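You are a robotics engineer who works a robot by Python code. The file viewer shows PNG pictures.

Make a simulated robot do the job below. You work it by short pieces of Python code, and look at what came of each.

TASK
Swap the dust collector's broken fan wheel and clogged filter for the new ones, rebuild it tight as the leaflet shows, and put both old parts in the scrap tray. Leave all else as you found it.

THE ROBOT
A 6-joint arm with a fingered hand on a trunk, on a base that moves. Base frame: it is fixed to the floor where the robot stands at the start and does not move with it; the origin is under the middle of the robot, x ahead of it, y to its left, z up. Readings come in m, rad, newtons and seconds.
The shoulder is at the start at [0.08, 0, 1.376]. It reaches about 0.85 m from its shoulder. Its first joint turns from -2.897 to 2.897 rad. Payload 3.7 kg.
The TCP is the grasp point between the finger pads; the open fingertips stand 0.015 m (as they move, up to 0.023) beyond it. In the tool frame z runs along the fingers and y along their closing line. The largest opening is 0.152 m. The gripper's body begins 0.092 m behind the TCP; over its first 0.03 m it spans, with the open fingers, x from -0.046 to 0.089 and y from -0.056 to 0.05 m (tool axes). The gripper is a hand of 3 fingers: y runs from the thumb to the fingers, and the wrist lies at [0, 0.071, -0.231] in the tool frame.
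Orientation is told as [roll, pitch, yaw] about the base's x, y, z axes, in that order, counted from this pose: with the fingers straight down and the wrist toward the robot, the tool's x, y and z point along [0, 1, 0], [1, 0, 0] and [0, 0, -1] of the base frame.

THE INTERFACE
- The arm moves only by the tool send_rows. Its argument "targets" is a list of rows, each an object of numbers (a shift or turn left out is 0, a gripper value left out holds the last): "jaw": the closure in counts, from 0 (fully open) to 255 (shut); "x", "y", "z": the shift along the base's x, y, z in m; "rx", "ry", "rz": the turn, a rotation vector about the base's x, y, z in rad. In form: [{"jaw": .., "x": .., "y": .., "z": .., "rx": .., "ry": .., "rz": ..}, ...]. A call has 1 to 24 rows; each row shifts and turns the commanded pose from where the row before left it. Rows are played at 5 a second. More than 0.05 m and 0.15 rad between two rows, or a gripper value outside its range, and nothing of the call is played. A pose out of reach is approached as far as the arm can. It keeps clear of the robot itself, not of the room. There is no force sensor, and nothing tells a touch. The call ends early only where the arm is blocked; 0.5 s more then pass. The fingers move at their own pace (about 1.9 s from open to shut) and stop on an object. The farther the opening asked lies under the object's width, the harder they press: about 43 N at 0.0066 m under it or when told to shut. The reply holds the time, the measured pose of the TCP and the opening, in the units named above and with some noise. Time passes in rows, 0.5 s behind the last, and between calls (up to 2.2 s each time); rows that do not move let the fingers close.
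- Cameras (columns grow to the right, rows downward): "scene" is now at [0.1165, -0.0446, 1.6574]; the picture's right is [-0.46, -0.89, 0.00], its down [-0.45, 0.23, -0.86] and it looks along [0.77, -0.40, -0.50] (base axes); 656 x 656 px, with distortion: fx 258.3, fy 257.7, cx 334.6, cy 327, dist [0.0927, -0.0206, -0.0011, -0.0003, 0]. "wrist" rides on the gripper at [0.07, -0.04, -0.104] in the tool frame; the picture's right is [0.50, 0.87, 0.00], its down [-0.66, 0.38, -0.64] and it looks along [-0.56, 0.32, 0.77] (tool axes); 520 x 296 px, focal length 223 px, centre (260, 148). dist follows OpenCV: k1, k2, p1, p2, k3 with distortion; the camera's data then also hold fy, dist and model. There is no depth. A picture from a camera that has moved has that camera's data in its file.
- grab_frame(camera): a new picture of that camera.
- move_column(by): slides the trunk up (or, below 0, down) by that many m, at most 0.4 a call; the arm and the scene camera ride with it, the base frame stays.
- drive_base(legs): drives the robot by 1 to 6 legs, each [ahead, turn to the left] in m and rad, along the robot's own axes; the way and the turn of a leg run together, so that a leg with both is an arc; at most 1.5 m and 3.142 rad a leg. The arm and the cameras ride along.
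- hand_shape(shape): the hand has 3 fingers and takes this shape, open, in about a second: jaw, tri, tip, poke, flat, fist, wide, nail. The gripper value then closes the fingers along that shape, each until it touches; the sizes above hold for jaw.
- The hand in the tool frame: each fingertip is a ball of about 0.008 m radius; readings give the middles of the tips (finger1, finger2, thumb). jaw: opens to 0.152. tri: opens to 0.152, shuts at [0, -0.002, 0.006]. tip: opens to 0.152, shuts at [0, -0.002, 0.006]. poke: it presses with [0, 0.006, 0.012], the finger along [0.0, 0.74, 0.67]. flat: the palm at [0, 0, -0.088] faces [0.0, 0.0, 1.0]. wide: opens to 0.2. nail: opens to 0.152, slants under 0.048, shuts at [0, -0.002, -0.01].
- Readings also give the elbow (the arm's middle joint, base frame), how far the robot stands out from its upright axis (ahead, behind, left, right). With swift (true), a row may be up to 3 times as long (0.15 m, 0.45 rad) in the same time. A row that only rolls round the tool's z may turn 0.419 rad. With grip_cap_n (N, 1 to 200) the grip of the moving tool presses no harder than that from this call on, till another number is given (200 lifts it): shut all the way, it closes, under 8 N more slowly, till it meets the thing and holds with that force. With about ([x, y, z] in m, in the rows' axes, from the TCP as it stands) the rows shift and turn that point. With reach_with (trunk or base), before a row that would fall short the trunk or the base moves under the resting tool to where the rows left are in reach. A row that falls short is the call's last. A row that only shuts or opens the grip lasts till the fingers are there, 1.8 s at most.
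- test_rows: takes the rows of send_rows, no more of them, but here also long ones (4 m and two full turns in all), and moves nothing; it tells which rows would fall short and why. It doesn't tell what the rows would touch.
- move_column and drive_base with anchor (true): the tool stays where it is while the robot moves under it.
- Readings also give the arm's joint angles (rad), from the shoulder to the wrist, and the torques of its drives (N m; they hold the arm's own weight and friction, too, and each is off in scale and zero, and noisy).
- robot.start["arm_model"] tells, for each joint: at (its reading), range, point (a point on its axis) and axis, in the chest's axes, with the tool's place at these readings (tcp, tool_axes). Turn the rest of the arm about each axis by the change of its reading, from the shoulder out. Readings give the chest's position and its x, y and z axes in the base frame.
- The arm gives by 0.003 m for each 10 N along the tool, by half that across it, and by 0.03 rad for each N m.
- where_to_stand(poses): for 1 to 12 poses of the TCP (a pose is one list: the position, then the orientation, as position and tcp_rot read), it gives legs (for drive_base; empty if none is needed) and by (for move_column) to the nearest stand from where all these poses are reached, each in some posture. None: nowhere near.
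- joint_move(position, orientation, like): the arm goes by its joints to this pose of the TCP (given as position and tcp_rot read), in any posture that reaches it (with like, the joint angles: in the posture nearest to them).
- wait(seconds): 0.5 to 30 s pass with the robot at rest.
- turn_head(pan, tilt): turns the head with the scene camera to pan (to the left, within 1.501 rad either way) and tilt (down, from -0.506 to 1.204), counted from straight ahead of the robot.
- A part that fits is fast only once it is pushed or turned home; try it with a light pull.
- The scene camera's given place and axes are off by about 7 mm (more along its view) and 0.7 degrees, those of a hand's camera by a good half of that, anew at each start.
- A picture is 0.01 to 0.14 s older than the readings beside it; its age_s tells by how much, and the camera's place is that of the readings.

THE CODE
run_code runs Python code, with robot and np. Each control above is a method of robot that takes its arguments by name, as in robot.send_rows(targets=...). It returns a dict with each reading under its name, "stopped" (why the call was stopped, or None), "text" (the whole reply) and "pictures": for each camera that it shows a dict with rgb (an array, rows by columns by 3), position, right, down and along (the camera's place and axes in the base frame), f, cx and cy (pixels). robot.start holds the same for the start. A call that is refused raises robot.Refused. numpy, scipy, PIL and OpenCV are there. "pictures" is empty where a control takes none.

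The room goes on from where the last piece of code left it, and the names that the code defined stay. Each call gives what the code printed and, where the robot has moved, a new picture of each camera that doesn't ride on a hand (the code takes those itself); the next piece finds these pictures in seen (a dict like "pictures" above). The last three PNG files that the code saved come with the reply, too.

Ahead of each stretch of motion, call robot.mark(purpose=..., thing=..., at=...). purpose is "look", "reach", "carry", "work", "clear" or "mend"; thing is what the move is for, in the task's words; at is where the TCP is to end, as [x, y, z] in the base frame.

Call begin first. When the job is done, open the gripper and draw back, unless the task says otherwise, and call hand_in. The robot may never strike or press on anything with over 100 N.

Request:
begin()

```text
The code runs in /workdir/runs/start0.
t: 0.0
position: [0.5262, 0.2885, 1.0304]
tcp_rot: [-0.001, 0.003, 0.001]
finger_gap: 0.1521
shape: jaw
fingertips: [[0.0731, 0.0426, 0.0057], [-0.0726, 0.0422, 0.006], [0.0002, -0.0837, 0.0055]]
joint angles: [-0.51, 1.36, 0.0, 0.04, 0.354, -2.011, 0.56]
joint torques: [-1.42, 17.74, -1.75, 5.59, 0.23, -0.36, 0.02]
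elbow: [0.3787, 0.1691, 1.3394]
trunk travel left (down, up): [-0.737, 0.103]
robot x, y, heading: [-0.0021, 0.0001, 0.004]
stands out: [0.659, 0.268, 0.385, 0.304]
chest position: [0.0005, 0.0002, 1.3771]
chest axes: [[1.0, 0.0, 0.0], [0.0, 1.0, -0.0001], [0.0, 0.0001, 1.0]]
head pan, tilt: [-0.478, 0.529]
at 0 s; pictures: scene
```

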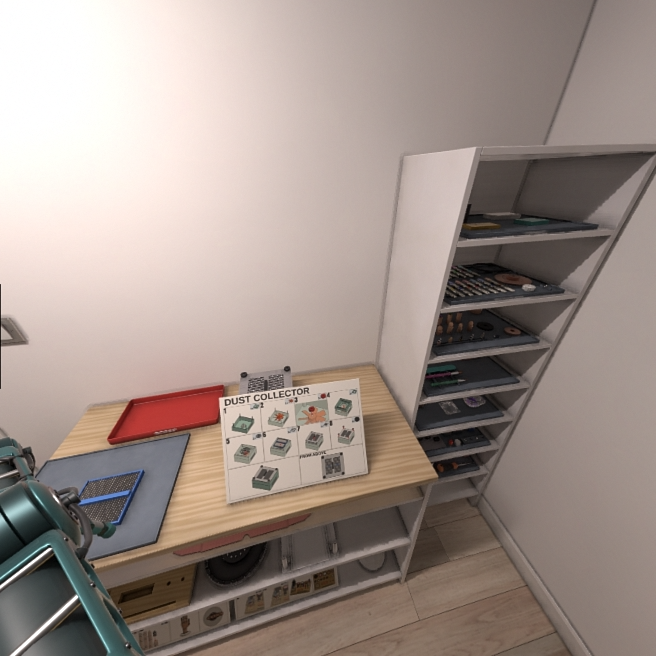

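```python
import numpy as np, cv2
from PIL import Image
print(robot.start.keys())
print(robot.start['text'])
print(robot.start['arm_model'])
for k,v in robot.start['pictures'].items():
    print(k, {a:(b if a!='rgb' else b.shape) for a,b in v.items()})
def save(img,name,box=None,s=1):
    im=Image.fromarray(img)
    if box: im=im.crop(box)
    if s!=1: im=im.resize((int(im.width*s),int(im.height*s)),Image.LANCZOS)
    im.save(name)
sc=robot.start['pictures']['scene']
save(sc['rgb'],'a.png',(210,355,380,515),6)
r=robot.grab_frame(camera='wrist')
print(r['text'])
w=r['pictures']['wrist']
print({a:(b if a!='rgb' else b.shape) for a,b in w.items()})
save(w['rgb'],'b.png',None,2)
```

```text
dict_keys(['stopped', 'text', 't', 'position', 'tcp_rot', 'finger_gap', 'shape', 'fingertips', 'joint angles', 'joint torques', 'elbow', 'trunk travel left (down, up)', 'robot x, y, heading', 'stands out', 'chest position', 'chest axes', 'head pan, tilt', 'pictures', 'arm_model'])
t: 0.0
position: [0.5262, 0.2885, 1.0304]
tcp_rot: [-0.001, 0.003, 0.001]
finger_gap: 0.1521
shape: jaw
fingertips: [[0.0731, 0.0426, 0.0057], [-0.0726, 0.0422, 0.006], [0.0002, -0.0837, 0.0055]]
joint angles: [-0.51, 1.36, 0.0, 0.04, 0.354, -2.011, 0.56]
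joint torques: [-1.42, 17.74, -1.75, 5.59, 0.23, -0.36, 0.02]
elbow: [0.3787, 0.1691, 1.3394]
trunk travel left (down, up): [-0.737, 0.103]
robot x, y, heading: [-0.0021, 0.0001, 0.004]
stands out: [0.659, 0.268, 0.385, 0.304]
chest position: [0.0005, 0.0002, 1.3771]
chest axes: [[1.0, 0.0, 0.0], [0.0, 1.0, -0.0001], [0.0, 0.0001, 1.0]]
head pan, tilt: [-0.478, 0.529]
{'at': [-0.50999, 1.35996, 0.0, 0.03997, 0.35378, -2.00992, 0.56008], 'range': [[-2.86234, 2.86234], [-1.15192, 2.16421], [0.0, 0.0], [0.03491, 2.56563], [-2.86234, 2.86234], [-2.00713, 0.95993], [-3.00197, 3.00197]], 'point': [[0.0799, -0.0002, 0.0983], [0.0799, -0.0001, 0.0001], [0.1673, 0.0487, -0.0214], [0.3776, 0.1664, -0.037], [0.4445, 0.2037, -0.0858], [0.5975, 0.2893, -0.116], [0.5524, 0.2893, -0.1695]], 'axis': [[0.0, 0.0001, -1.0], [0.4881, -0.8728, -0.0001], [0.0, 0.0, 0.0], [0.4881, -0.8728, -0.0001], [0.8601, 0.4811, -0.1699], [0.4065, -0.8474, -0.3415], [-0.6446, -0.0012, -0.7645]], 'slides': [False, False, False, False, False, False, False], 'tcp': [0.5262, 0.289, -0.3464], 'tool_axes': [[-0.0005, 1.0, -0.0011], [1.0, 0.0005, -0.0024], [-0.0024, -0.0011, -1.0]]}
scene {'position': array([ 0.1165, -0.0446,  1.6574]), 'right': array([-4.594e-01, -8.882e-01,  1.000e-04]), 'down': array([-0.4479,  0.2316, -0.8636]), 'along': array([ 0.767 , -0.3968, -0.5042]), 'f': 258.3, 'cx': 334.6, 'cy': 327.0, 'fy': 257.7, 'dist': array([ 0.0927, -0.0206, -0.0011, -0.0003,  0.    ]), 'model': 'radial', 'age_s': 0.029, 'rgb': (656, 656, 3)}
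wrist {'position': array([0.4854, 0.3588, 1.1331]), 'right': array([ 0.8663,  0.4996, -0.0031]), 'down': array([ 0.3843, -0.6623,  0.6432]), 'along': array([ 0.3193, -0.5584, -0.7657]), 'f': 223.2, 'cx': 260.0, 'cy': 148.0, 'age_s': 0.023, 'rgb': (296, 520, 3)}
taken
{'position': array([0.4854, 0.3588, 1.1331]), 'right': array([ 0.8663,  0.4996, -0.0031]), 'down': array([ 0.3843, -0.6623,  0.6432]), 'along': array([ 0.3193, -0.5584, -0.7657]), 'f': 223.2, 'cx': 260.0, 'cy': 148.0, 'age_s': 0.023, 'rgb': (296, 520, 3)}
at 0 s; pictures: a.png, b.png
```

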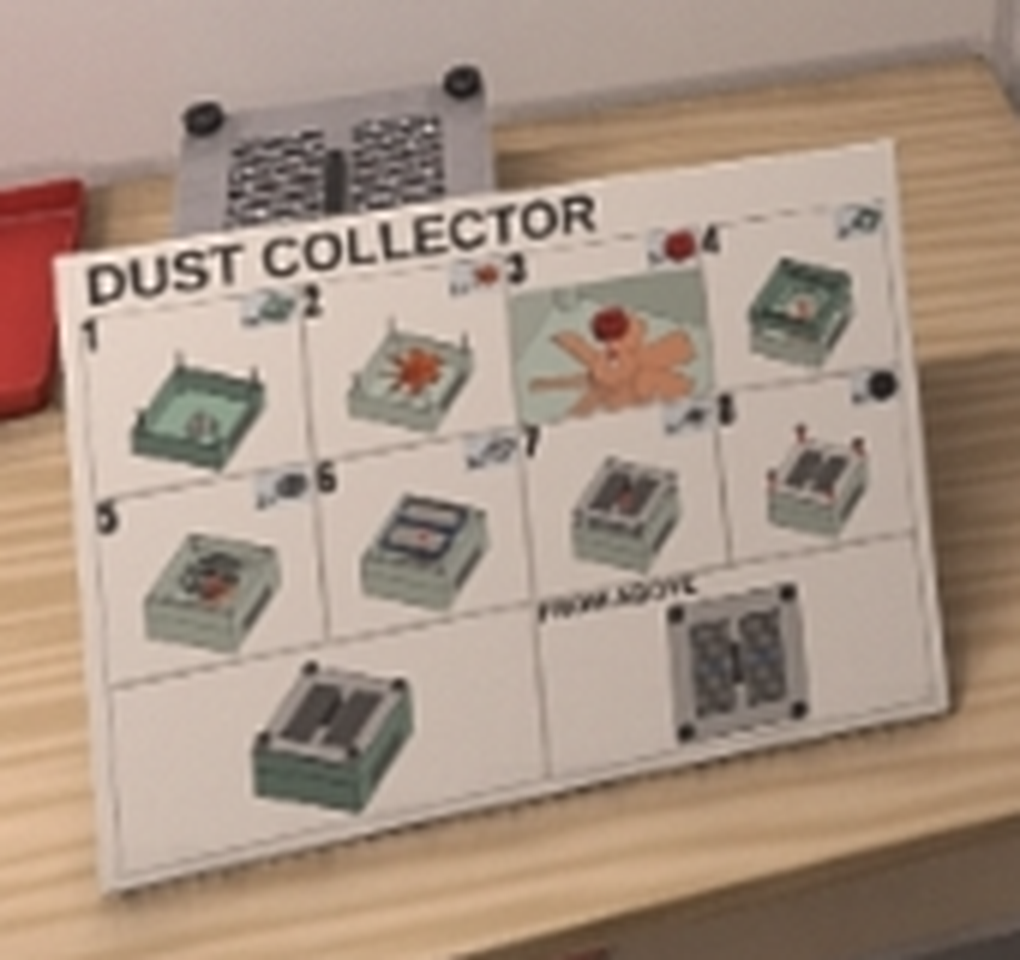

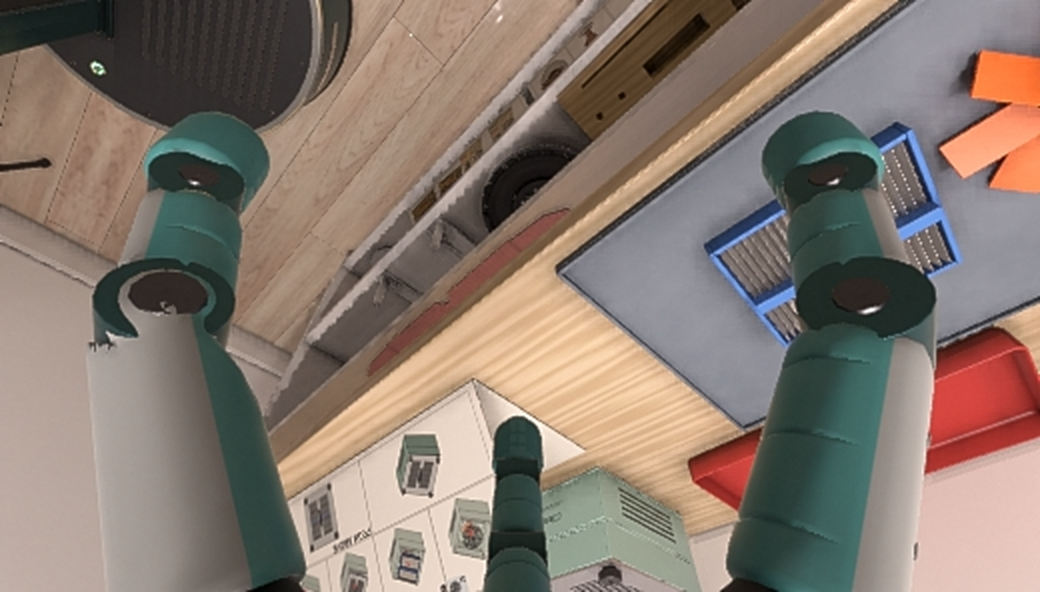

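```python
from scipy.spatial.transform import Rotation as Rot
def Kof(c):
    return np.array([[c['f'],0,c['cx']],[0,c.get('fy',c['f']),c['cy']],[0,0,1.]])
def Rof(c):
    return np.array([c['right'],c['down'],c['along']]).T
def ray(c,u,v):
    p=np.array([[[u,v]]],float)
    d=np.array(c.get('dist',np.zeros(5)),float)
    n=cv2.undistortPointsIter(p,Kof(c),d,None,None,(cv2.TERM_CRITERIA_COUNT|cv2.TERM_CRITERIA_EPS,100,1e-9))[0,0]
    r=Rof(c)@np.array([n[0],n[1],1.]); return r/np.linalg.norm(r)
def onz(c,u,v,z):
    r=ray(c,u,v); p=np.array(c['position']); return p+r*(z-p[2])/r[2]
def proj(c,P):
    P=np.atleast_2d(np.array(P,float))
    q=(P-np.array(c['position']))@Rof(c)
    d=np.array(c.get('dist',np.zeros(5)),float)
    return cv2.projectPoints(q,np.zeros(3),np.zeros(3),Kof(c),d)[0][:,0]
def tri(obs):
    A=np.zeros((3,3));b=np.zeros(3)
    for c,u,v in obs:
        r=ray(c,u,v);M=np.eye(3)-np.outer(r,r);A+=M;b+=M@np.array(c['position'])
    P=np.linalg.solve(A,b)
    return P,[np.round(proj(c,P)[0]-[u,v],1) for c,u,v in obs]
def avg(cam,n=6):
    ps=[robot.grab_frame(camera=cam)['pictures'][cam] for i in range(n)]
    c=dict(ps[-1]); c['rgb']=np.clip(np.mean([p['rgb'].astype(float) for p in ps],0)+.5,0,255).astype(np.uint8)
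    for k in ['position','right','down','along']:
        c[k]=np.mean([p[k] for p in ps],0)
    return c
def zoom(c,name,box,s,step=10,pts=None):
    # enlarged crop with tick labels in original pixel coordinates (pixel centres at integer)
    from PIL import ImageDraw
    img=c['rgb'] if isinstance(c,dict) else c
    im=Image.fromarray(img).crop(box); im=im.resize((int(im.width*s),int(im.height*s)),Image.BICUBIC)
    d=ImageDraw.Draw(im)
    for u in range((box[0]//step+1)*step,box[2],step):
        x=(u-box[0]+.5)*s; d.line([x,0,x,6],fill=(255,255,0)); d.text((x-8,7),str(u),fill=(255,255,0))
    for v in range((box[1]//step+1)*step,box[3],step):
        y=(v-box[1]+.5)*s; d.line([0,y,6,y],fill=(255,255,0)); d.text((8,y-5),str(v),fill=(255,255,0))
    if pts is not None:
        for u,v in pts:
            x=(u-box[0]+.5)*s;y=(v-box[1]+.5)*s
            d.line([x-4,y,x+4,y],fill=(0,255,255));d.line([x,y-4,x,y+4],fill=(0,255,255))
    im.save(name)
S0=avg('scene'); W0=avg('wrist')
print(robot.grab_frame(camera='scene')['text'])
robot.mark(purpose='look',thing='bench with the dust collector and new parts',at=[0.526,0.289,1.03])
r=robot.turn_head(pan=0.05,tilt=0.75)
print(r['text'])
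S1=avg('scene')
zoom(S1,'a.png',(100,150,560,500),2.4,20)
```

```text
taken
t: 1.4
position: [0.5263, 0.2884, 1.0304]
tcp_rot: [-0.001, 0.003, 0.001]
finger_gap: 0.1521
shape: jaw
fingertips: [[0.0731, 0.0426, 0.0057], [-0.0726, 0.0422, 0.006], [0.0002, -0.0837, 0.0055]]
joint angles: [-0.51, 1.36, 0.0, 0.04, 0.354, -2.011, 0.56]
joint torques: [-1.16, 17.74, -1.45, 5.27, 0.21, -0.37, 0.03]
elbow: [0.3787, 0.1691, 1.3394]
trunk travel left (down, up): [-0.737, 0.103]
robot x, y, heading: [-0.0021, 0.0001, 0.004]
stands out: [0.659, 0.268, 0.385, 0.304]
chest position: [0.0005, 0.0002, 1.3771]
chest axes: [[1.0, 0.0, -0.0001], [0.0, 1.0, -0.0001], [0.0001, 0.0001, 1.0]]
head pan, tilt: [0.049, 0.75]
at 1 s; pictures: scene, a.png
```

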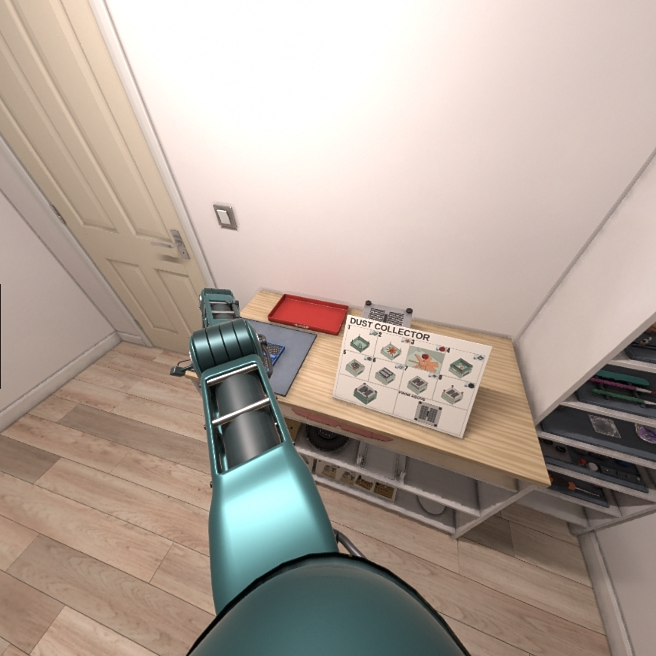

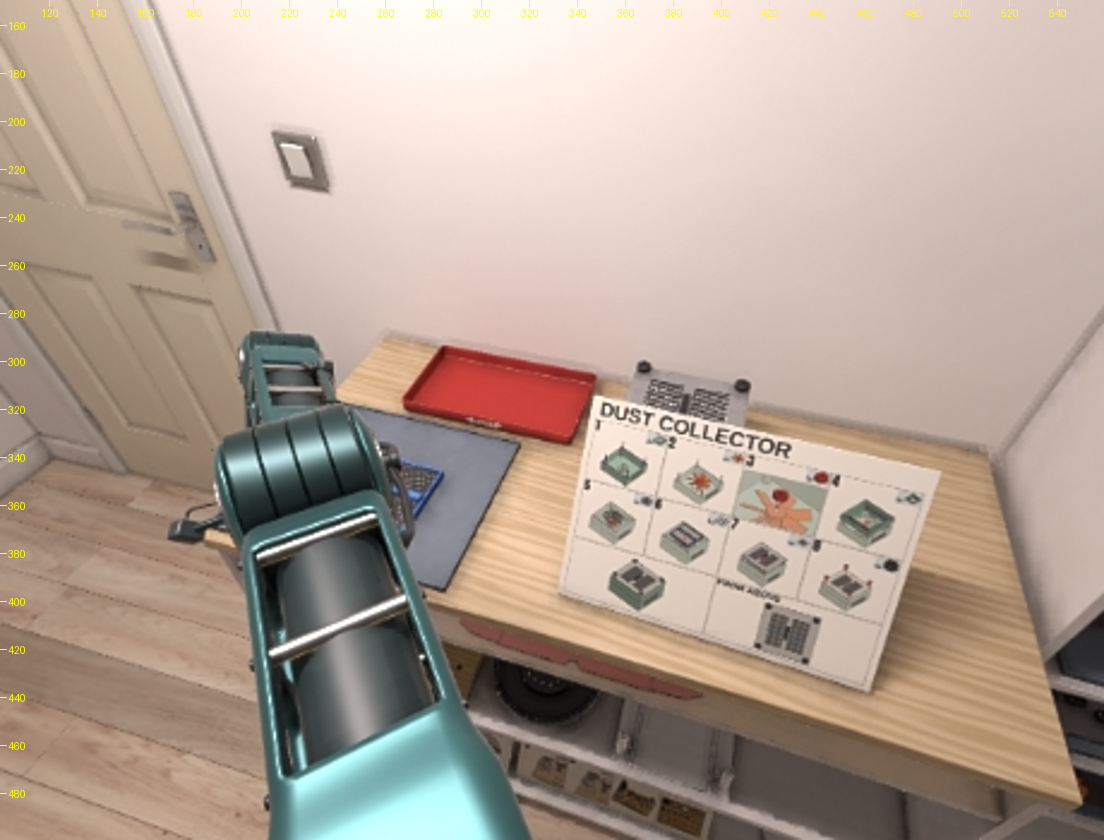

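```python
zoom(W0,'a.png',(200,0,520,296),3.5,20)
zoom(S1,'b.png',(320,290,500,450),6,10)
zoom(S0,'c.png',(0,340,330,600),3.5,20)
print(tri([(S1,284.5,395),(S0,155.5,542),(W0,278,135)]))
print(tri([(S1,316,333.5),(S0,189.5,433),(W0,373,214)]))
print(tri([(S1,332.5,397),(S0,227.5,503),(W0,237,189.5)]))
```

```text
(array([0.60396006, 0.19835432, 0.86000571]), [array([ 0.4, -0.9]), array([-0.2, -1.3]), array([-2.5, -2.8])])
(array([0.9022336 , 0.12118524, 0.86051736]), [array([0.3, 0.3]), array([-0. ,  0.6]), array([1.4, 0.9])])
(array([0.61458523, 0.03579777, 0.84577183]), [array([ 0.1, -1.4]), array([0.2, 0. ]), array([-1.5, -1.7])])
at 1 s; pictures: a.png, b.png, c.png
```

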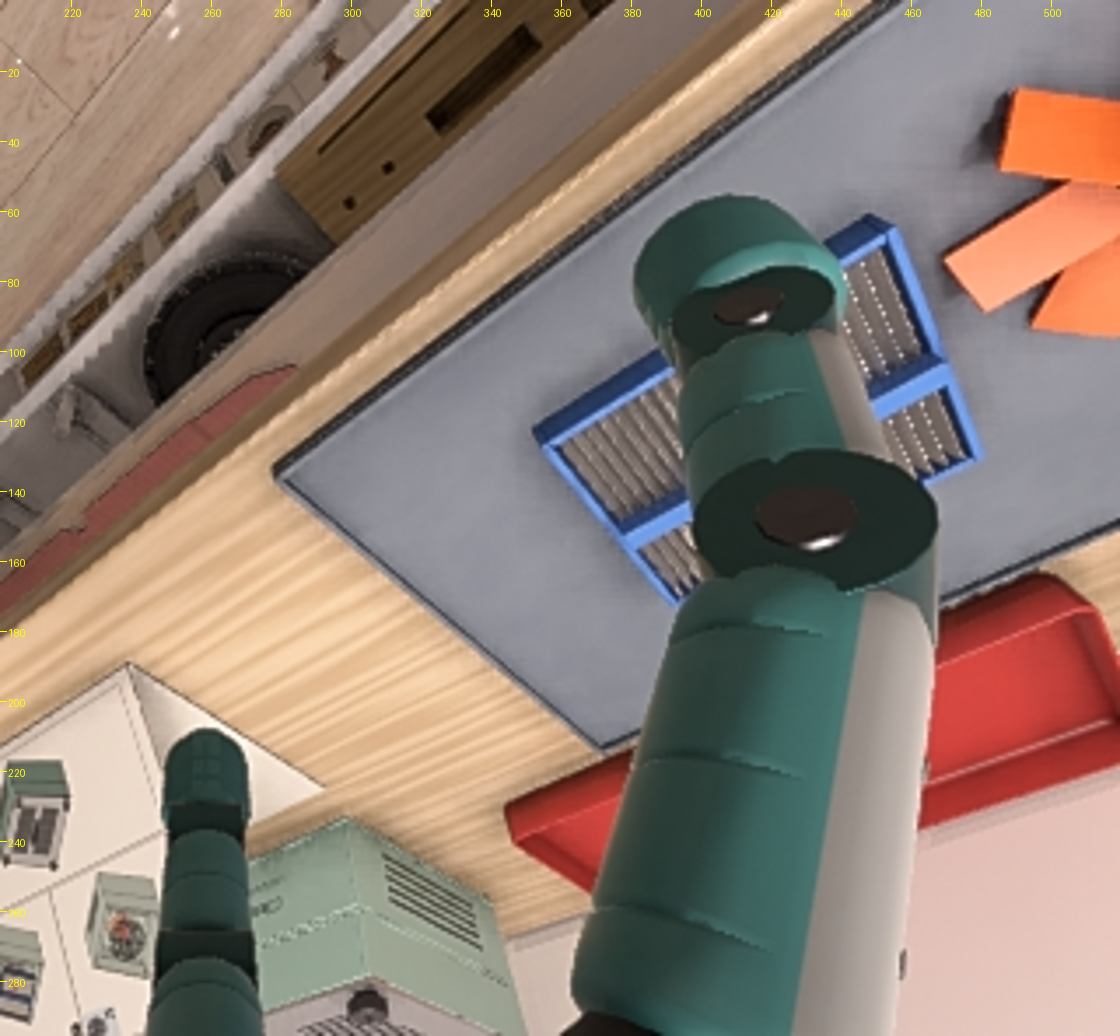

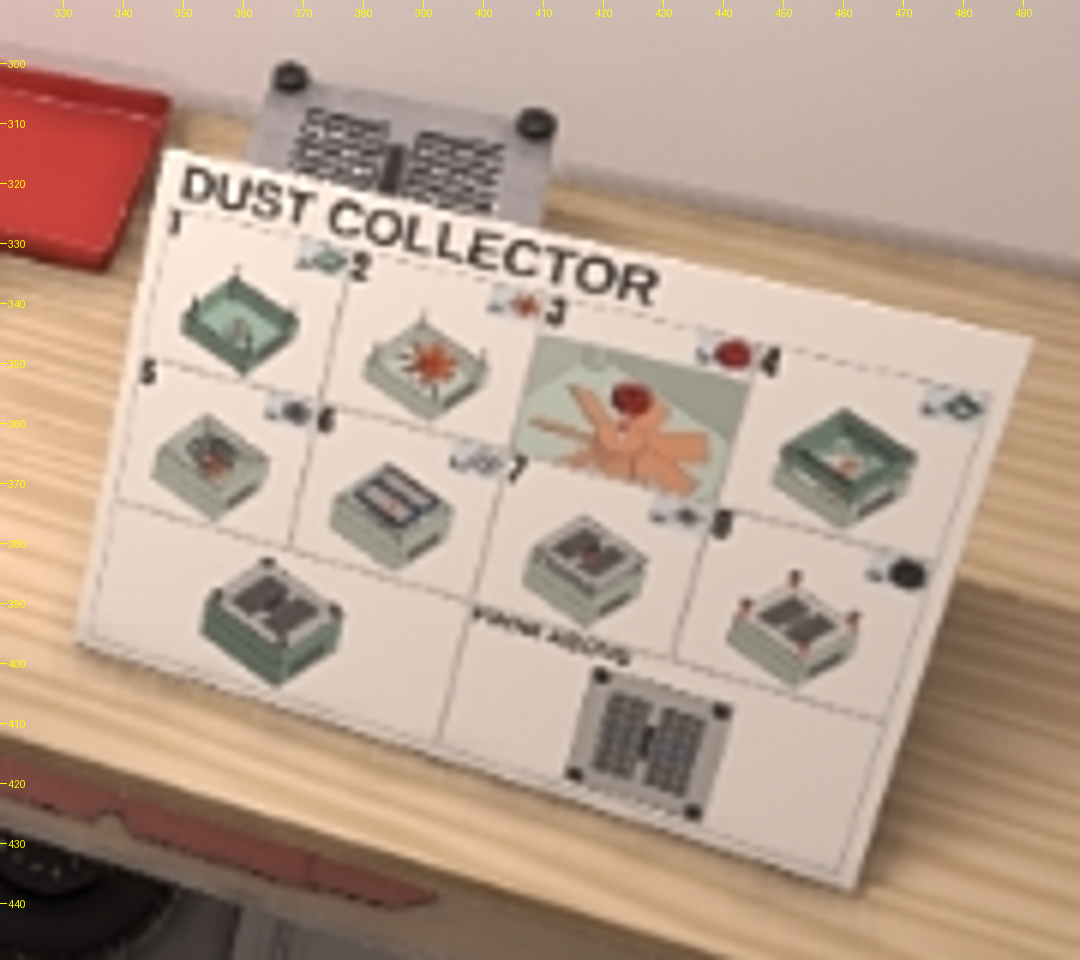

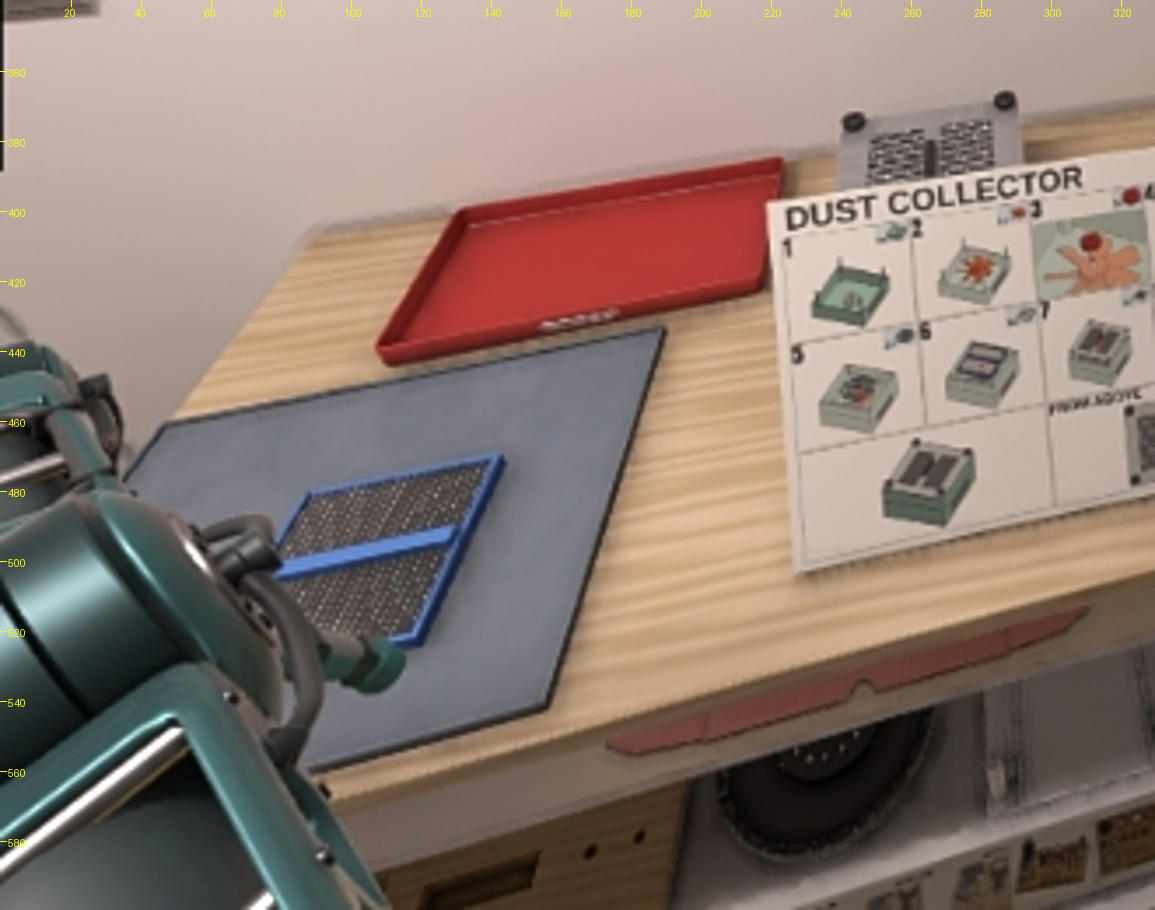

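```python
def ortho(c,z,x0,x1,y0,y1,res,name=None,grid=0.1,R=None,o=None):
    # top view: x up, y left (optionally in a frame o,R)
    xs=np.arange(x1,x0,-res); ys=np.arange(y1,y0,-res)
    X,Y=np.meshgrid(xs,ys,indexing='ij')
    P=np.stack([X,Y,np.full_like(X,z)],-1).reshape(-1,3)
    if R is not None: P=P@R.T+o
    q=(P-np.array(c['position']))@Rof(c)
    x=q[:,0]/q[:,2];y=q[:,1]/q[:,2]
    k1,k2,p1,p2,k3=np.array(c.get('dist',np.zeros(5)))
    r2=x*x+y*y;f=1+k1*r2+k2*r2*r2+k3*r2**3
    xd=x*f+2*p1*x*y+p2*(r2+2*x*x);yd=y*f+p1*(r2+2*y*y)+2*p2*x*y
    u=xd*c['f']+c['cx'];v=yd*c.get('fy',c['f'])+c['cy']
    bad=(q[:,2]<=0)|(r2>4); u[bad]=-10
    im=cv2.remap(c['rgb'],u.reshape(X.shape).astype(np.float32),v.reshape(X.shape).astype(np.float32),cv2.INTER_CUBIC)
    if name:
        from PIL import ImageDraw
        I=Image.fromarray(im);d=ImageDraw.Draw(I,'RGBA')
        for gx in np.arange(np.ceil(x0/grid)*grid,x1,grid):
            yy=(x1-gx)/res; d.line([0,yy,I.width,yy],fill=(255,255,0,60)); d.text((2,yy-10),'%.3f'%gx,fill=(255,255,0,255))
        for gy in np.arange(np.ceil(y0/grid)*grid,y1,grid):
            xx=(y1-gy)/res; d.line([xx,0,xx,I.height],fill=(255,255,0,60)); d.text((xx+2,2),'%.3f'%gy,fill=(255,255,0,255))
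        I.save(name)
    return im
ortho(S1,0.855,0.2,1.4,-0.9,0.9,0.0016,'a.png');
ortho(W0,0.858,0.4,1.3,-0.3,0.9,0.0012,'b.png');
print(onz(S1,332.5,397,.855),onz(S1,462,438,.855),onz(S1,550,485,.855),onz(S1,511,337,.855),onz(S1,261,289,.855))
print(tri([(S1,347,314.5),(S0,218.7,397.5)]))
for z in [0.95,1.0,1.05]:
    print(onz(S1,347,314.5,z),onz(S1,491,346,z),onz(S1,367.5,302.3,z),onz(S1,408.7,310,z))
print(onz(W0,298,233,.855),onz(W0,292,224.5,.855))
```

```text
[0.60320149 0.03532276 0.855     ] [ 0.48968102 -0.35589271  0.855     ] [ 0.38514056 -0.53702212  0.855     ] [ 0.92913134 -0.68228022  0.855     ] [1.22553892 0.44205339 0.855     ]
(array([ 0.75253773, -0.00383763,  1.10338973]), [array([-0.1, -0.6]), array([0.3, 0.7])])
[ 0.93073124 -0.00674759  0.95      ] [ 0.78157284 -0.51314716  0.95      ] [ 1.01669293 -0.09412099  0.95      ] [ 0.97155415 -0.26208024  0.95      ]
[ 0.8716043  -0.00592851  1.        ] [ 0.733308   -0.47545075  1.        ] [ 0.95130603 -0.08693916  1.        ] [ 0.90945437 -0.24266717  1.        ]
[ 0.81247735 -0.00510944  1.05      ] [ 0.68504315 -0.43775433  1.05      ] [ 0.88591913 -0.07975732  1.05      ] [ 0.84735459 -0.2232541   1.05      ]
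[ 0.81250539 -0.02828251  0.855     ] [ 0.77854604 -0.0049571   0.855     ]
at 1 s; pictures: a.png, b.png
```

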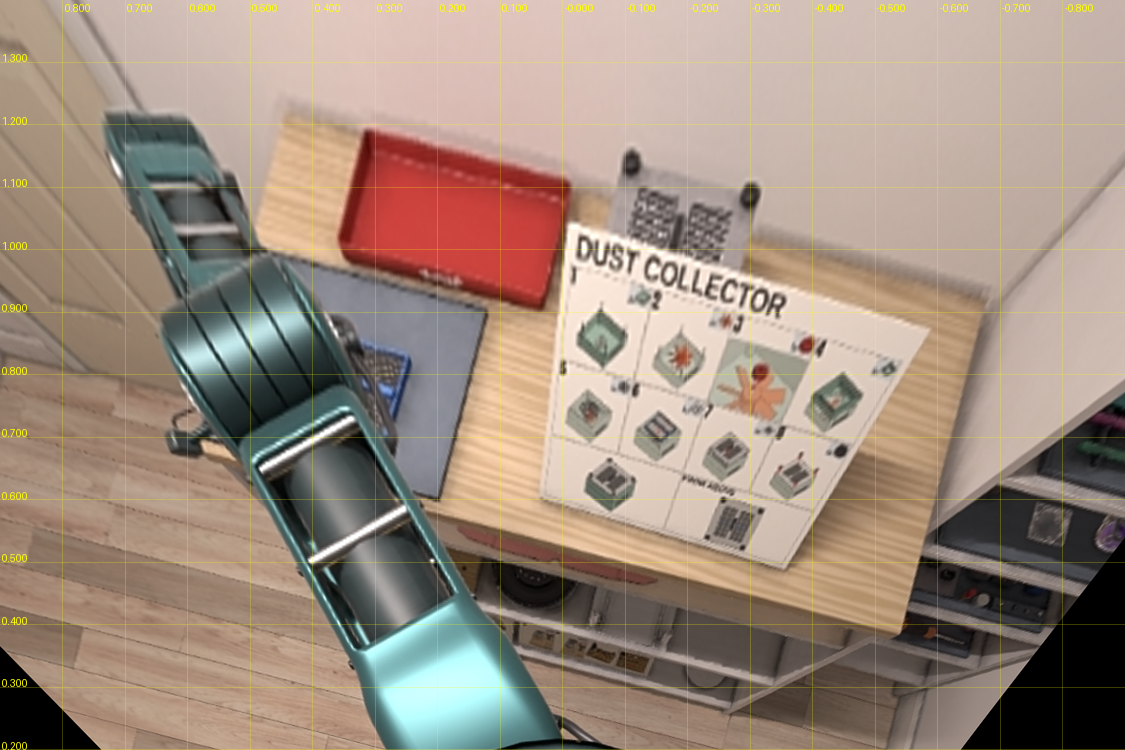

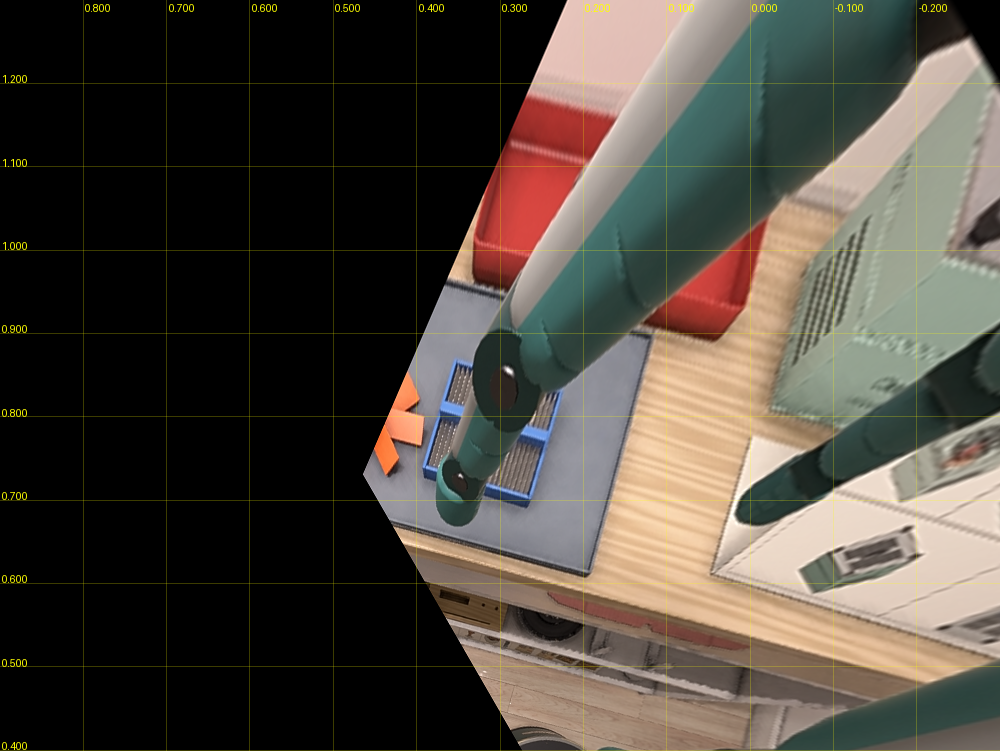

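```python
AM=robot.start['arm_model']
JI=[0,1,3,4,5,6]
q0=np.array(AM['at']);PT=np.array(AM['point']);AX=np.array(AM['axis']);RG=np.array(AM['range'])
T0=np.eye(4);T0[:3,:3]=np.array(AM['tool_axes']).T;T0[:3,3]=AM['tcp']
def rotm(ax,a):
    ax=np.array(ax,float);return Rot.from_rotvec(ax/np.linalg.norm(ax)*a).as_matrix()
def fk(q,all=False):
    T=np.eye(4);pts=[];axs=[]
    for j in JI:
        pts.append(T[:3,:3]@PT[j]+T[:3,3]);axs.append(T[:3,:3]@AX[j])
        R=rotm(AX[j],q[j]-q0[j]);M=np.eye(4);M[:3,:3]=R;M[:3,3]=PT[j]-R@PT[j];T=T@M
    T=T@T0
    return (T,np.array(pts),np.array(axs)) if all else T
RB=np.array([[0,1,0],[1,0,0],[0,0,-1.]]).T
def Rt(rpy): return Rot.from_euler('xyz',rpy).as_matrix()@RB
def rpy_of(R): return Rot.from_matrix(R@RB.T).as_euler('xyz')
TH=np.radians(-15.0)
RBn=rotm([0,0,1],TH)
def B2W(p): return RBn@np.array(p,float)
def W2B(p): return RBn.T@np.array(p,float)
print(np.linalg.norm(PT[3]-PT[1]),np.linalg.norm(PT[5]-PT[3]))
ortho(W0,0.25,-0.5,0.8,-0.6,0.7,0.0015,'a.png');
ortho(S1,0.0,-0.2,1.4,-0.9,0.9,0.002,'b.png',R=RBn,o=np.zeros(3));
zoom(W0,'c.png',(0,0,260,200),4,20)
for yaw in [0,1.57,3.14,-1.57]:
  for p in [(0.967,0.167,0.98),(0.967,0.0,0.98),(0.888,0.085,0.9)]:
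    try:
        r=robot.where_to_stand(poses=[list(B2W(p))+[0,0,yaw+TH]]);print(yaw,p,r['text'])
    except Exception as e: print(e)
```

```text
0.34310923916443864 0.26401026495195223
0 (0.967, 0.167, 0.98) legs: None
by: None
0 (0.967, 0.0, 0.98) legs: None
by: None
0 (0.888, 0.085, 0.9) legs: None
by: None
1.57 (0.967, 0.167, 0.98) legs: None
by: None
1.57 (0.967, 0.0, 0.98) legs: None
by: None
1.57 (0.888, 0.085, 0.9) legs: [[0.0, 0.464], [0.3354, 0.0], [0.0, -0.464]]
by: -0.2
3.14 (0.967, 0.167, 0.98) legs: None
by: None
3.14 (0.967, 0.0, 0.98) legs: [[0.0, -0.588], [0.2704, 0.0], [0.0, 0.326]]
by: -0.1
3.14 (0.888, 0.085, 0.9) legs: [[0.0, -0.588], [0.2704, 0.0], [0.0, 0.588]]
by: -0.2
-1.57 (0.967, 0.167, 0.98) legs: None
by: None
-1.57 (0.967, 0.0, 0.98) legs: None
by: None
-1.57 (0.888, 0.085, 0.9) legs: [[0.0, -0.588], [0.2704, 0.0], [0.0, 0.588]]
by: -0.2
at 1 s; pictures: scene, a.png, b.png, c.png
```

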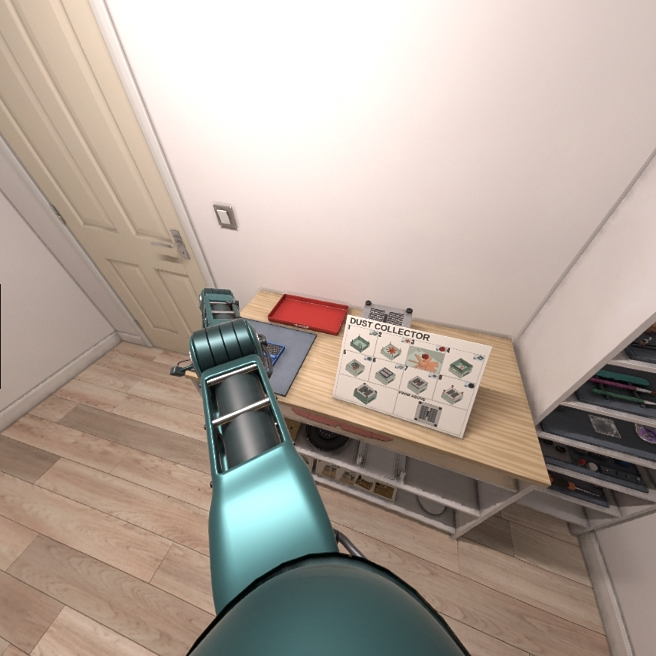

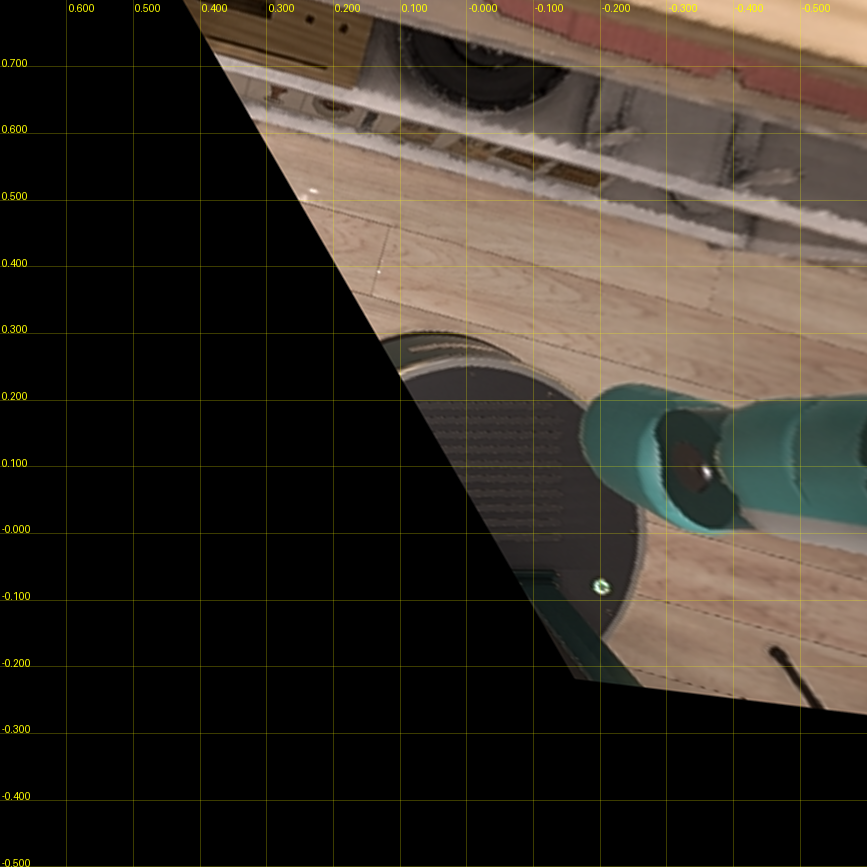

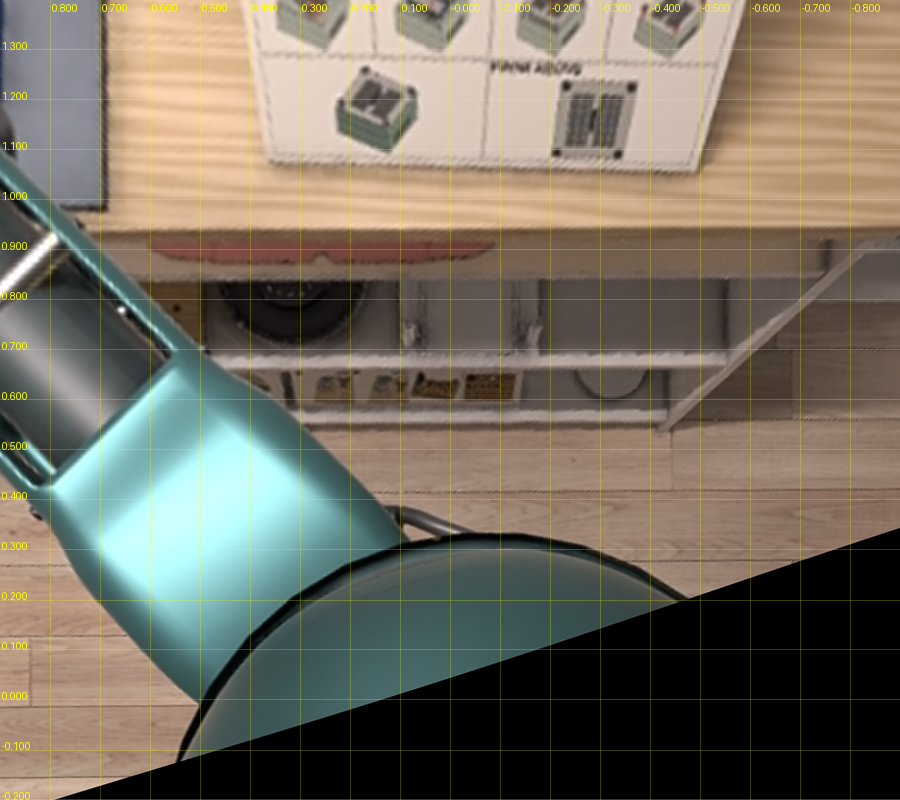

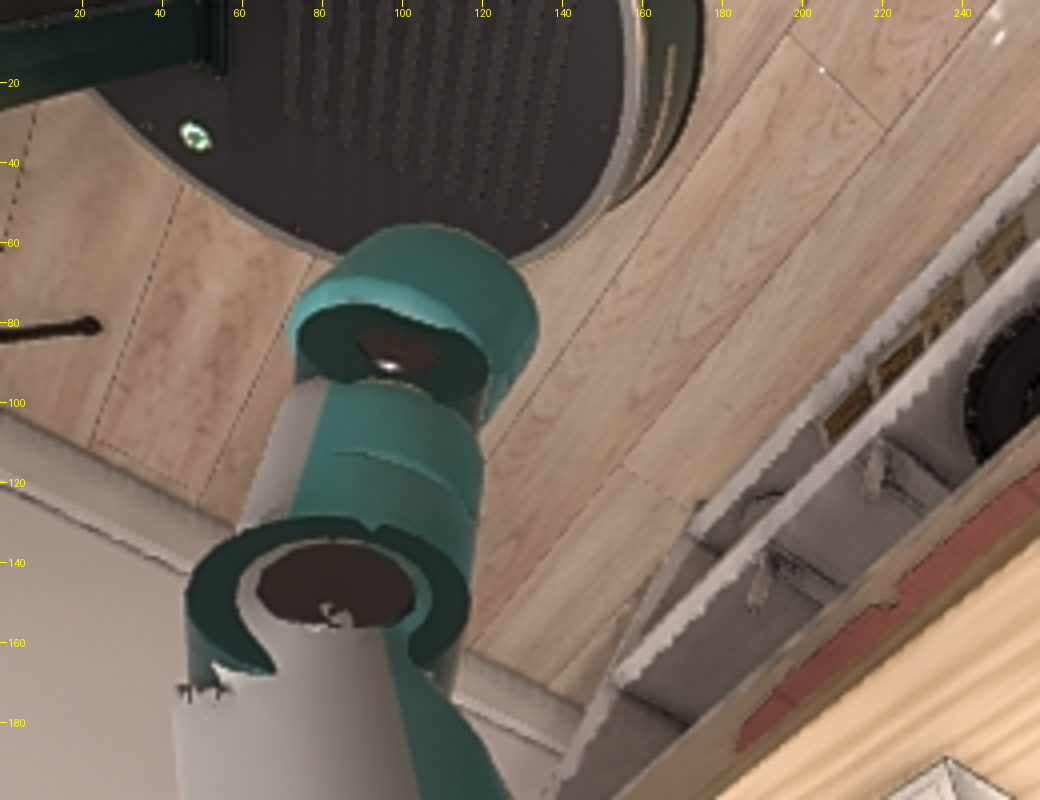

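```python
from scipy.optimize import least_squares
cs1=np.array([[332.0,396.5],[461.8,437.3],[491.2,345.6],[346.8,314.0]])
cs0=np.array([[227.0,503.0],[368.5,472.5],[358.5,378.0],[218.5,397.0]])
def rect(p):
    x,y,yaw,w,h,tilt=p
    R=rotm([0,0,1],yaw);a=np.array([x,y,0.856]);ex=R@[0,-1,0];ey=R@[np.cos(tilt),0,np.sin(tilt)]
    return np.array([a,a+w*ex,a+w*ex+h*ey,a+h*ey])
f=lambda p:np.r_[(proj(S1,rect(p))-cs1).ravel(),(proj(S0,rect(p))-cs0).ravel()]
s=least_squares(f,[.6,.035,-.27,.4,.29,.9]);print(s.x,np.round(s.fun,1));LF=rect(s.x);print(np.array([W2B(p) for p in LF]))
def rectify(c,Q,W=1200):
    H=int(W*np.linalg.norm(Q[3]-Q[0])/np.linalg.norm(Q[1]-Q[0]))
    a,b=np.meshgrid(np.linspace(0,1,W),np.linspace(1,0,H))
    P=Q[0]+a.reshape(-1,1)*(Q[1]-Q[0])+b.reshape(-1,1)*(Q[3]-Q[0])
    uv=proj(c,P).reshape(H,W,2).astype(np.float32)
    return cv2.remap(c['rgb'],uv[...,0],uv[...,1],cv2.INTER_LANCZOS4)
Image.fromarray(rectify(S1,LF)).save('a.png')
Image.fromarray(rectify(W0,LF)).save('b.png')
print(proj(W0,[[0.8125,-0.028,z] for z in [0.855,0.9,0.92,0.95,0.97,0.99]]))
zoom(W0,'c.png',(220,170,400,296),6,10)
```

```text
[ 0.60808458  0.03712191 -0.2845057   0.4099618   0.29109759  1.04100202] [ 0.1 -0.9  0.1 -0.6  0.4 -0.7  0.2 -0.4 -0.2  0.6 -0.2  0.6  0.2  0.3
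  0.5  0.9]
[[ 0.57775674  0.19324088  0.856     ]
 [ 0.56844882 -0.21661524  0.856     ]
 [ 0.71551877 -0.21995523  1.10719133]
 [ 0.72482669  0.18990089  1.10719133]]
[[298.07376528 232.95258331]
 [300.64083105 251.76828386]
 [301.89916798 260.9914565 ]
 [303.94355169 275.97607903]
 [305.42364775 286.82466909]
 [307.00916702 298.44597464]]
at 1 s; pictures: a.png, b.png, c.png
```

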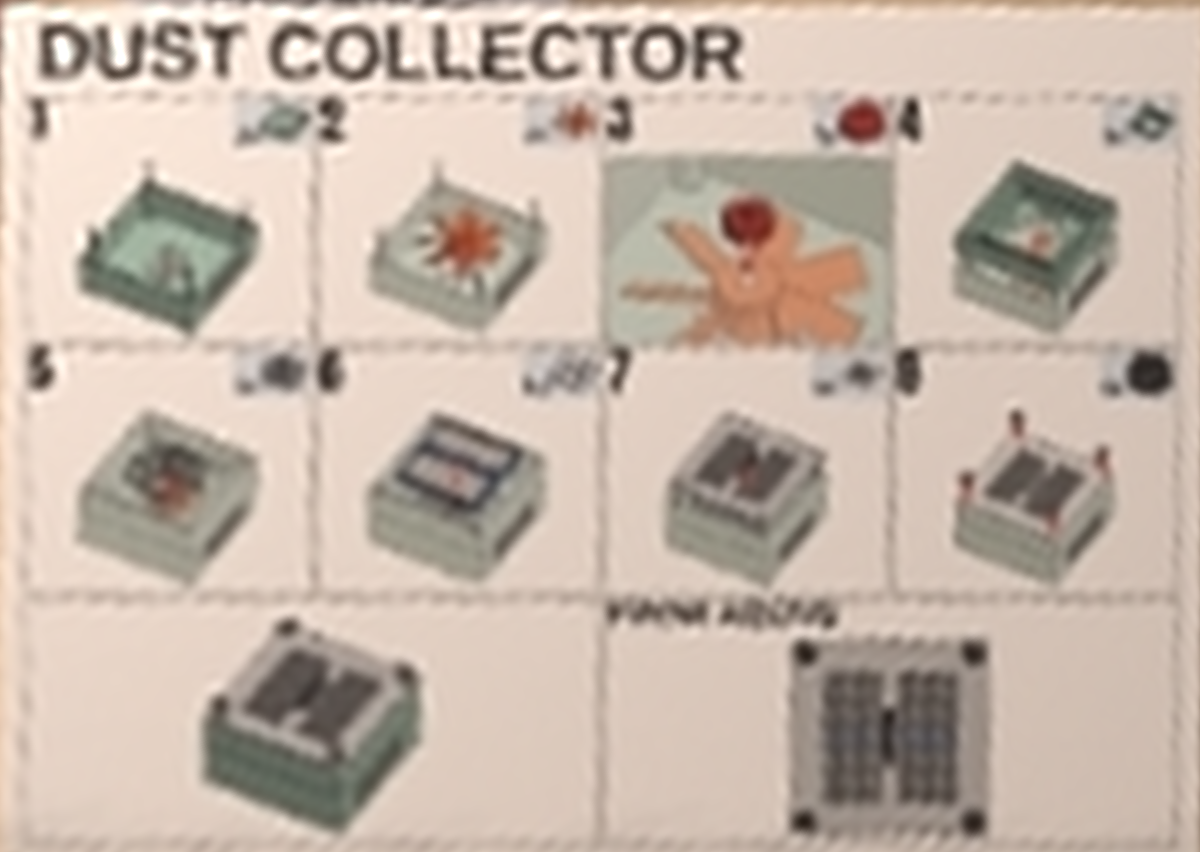

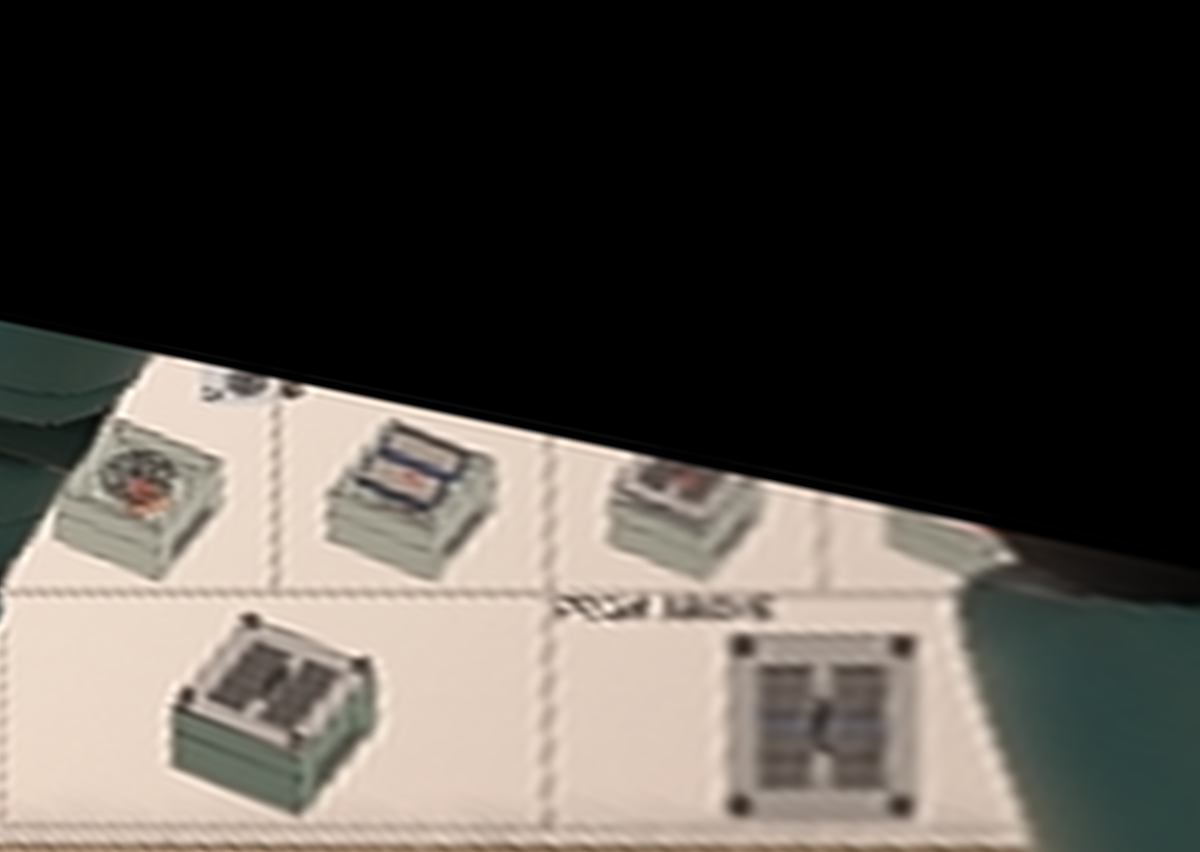

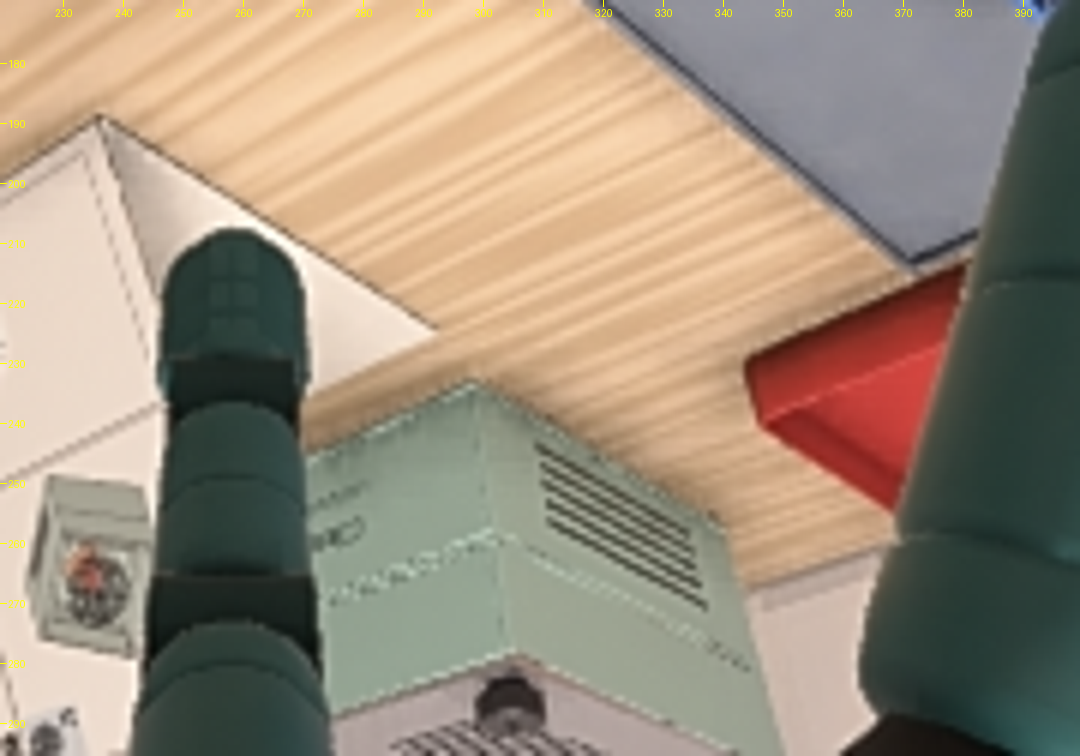

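```python
import time
def ik(T,qs,it=60,lim=False):
    q=np.array(qs,float).copy()
    for i in range(it):
        M,pts,axs=fk(q,True)
        e=np.r_[T[:3,3]-M[:3,3],0.3*Rot.from_matrix(T[:3,:3]@M[:3,:3].T).as_rotvec()]
        if np.linalg.norm(e)<2e-5: break
        J=np.vstack([np.cross(axs,M[:3,3]-pts).T,0.3*axs.T])
        dq=J.T@np.linalg.solve(J@J.T+1e-5*np.eye(6),e)
        dq*=min(1,0.4/np.abs(dq).max()); q[JI]+=dq
        if lim: q=np.clip(q,RG[:,0],RG[:,1])
    return q,np.linalg.norm(e)
# closed form (spherical wrist)
WT=np.linalg.inv(T0)@np.r_[PT[5],1]; print('wrist in tool',WT)
qz=np.zeros(7);Tz,pz,az=fk(qz,True);print(np.round(Tz,3),np.round(pz,4),np.round(az,3))
```

```text
wrist in tool [ 1.09998966e-05  7.07466380e-02 -2.30569804e-01  1.00000000e+00]
[[ 0.     0.766  0.643  0.174]
 [ 1.    -0.     0.    -0.   ]
 [ 0.     0.643 -0.766 -0.825]
 [ 0.     0.     0.     1.   ]] [[ 7.990e-02 -2.000e-04  9.830e-02]
 [ 7.990e-02 -1.000e-04  1.000e-04]
 [ 1.150e-01 -1.000e-04 -3.412e-01]
 [ 8.000e-02 -2.000e-04 -4.250e-01]
 [ 8.000e-02 -1.000e-04 -6.029e-01]
 [ 8.010e-02 -0.000e+00 -6.729e-01]] [[ 0.  0. -1.]
 [-0. -1. -0.]
 [-0. -1. -0.]
 [ 0.  0. -1.]
 [-0. -1. -0.]
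 [ 0.  0. -1.]]
at 1 s; pictures: none, as the robot has not moved
```

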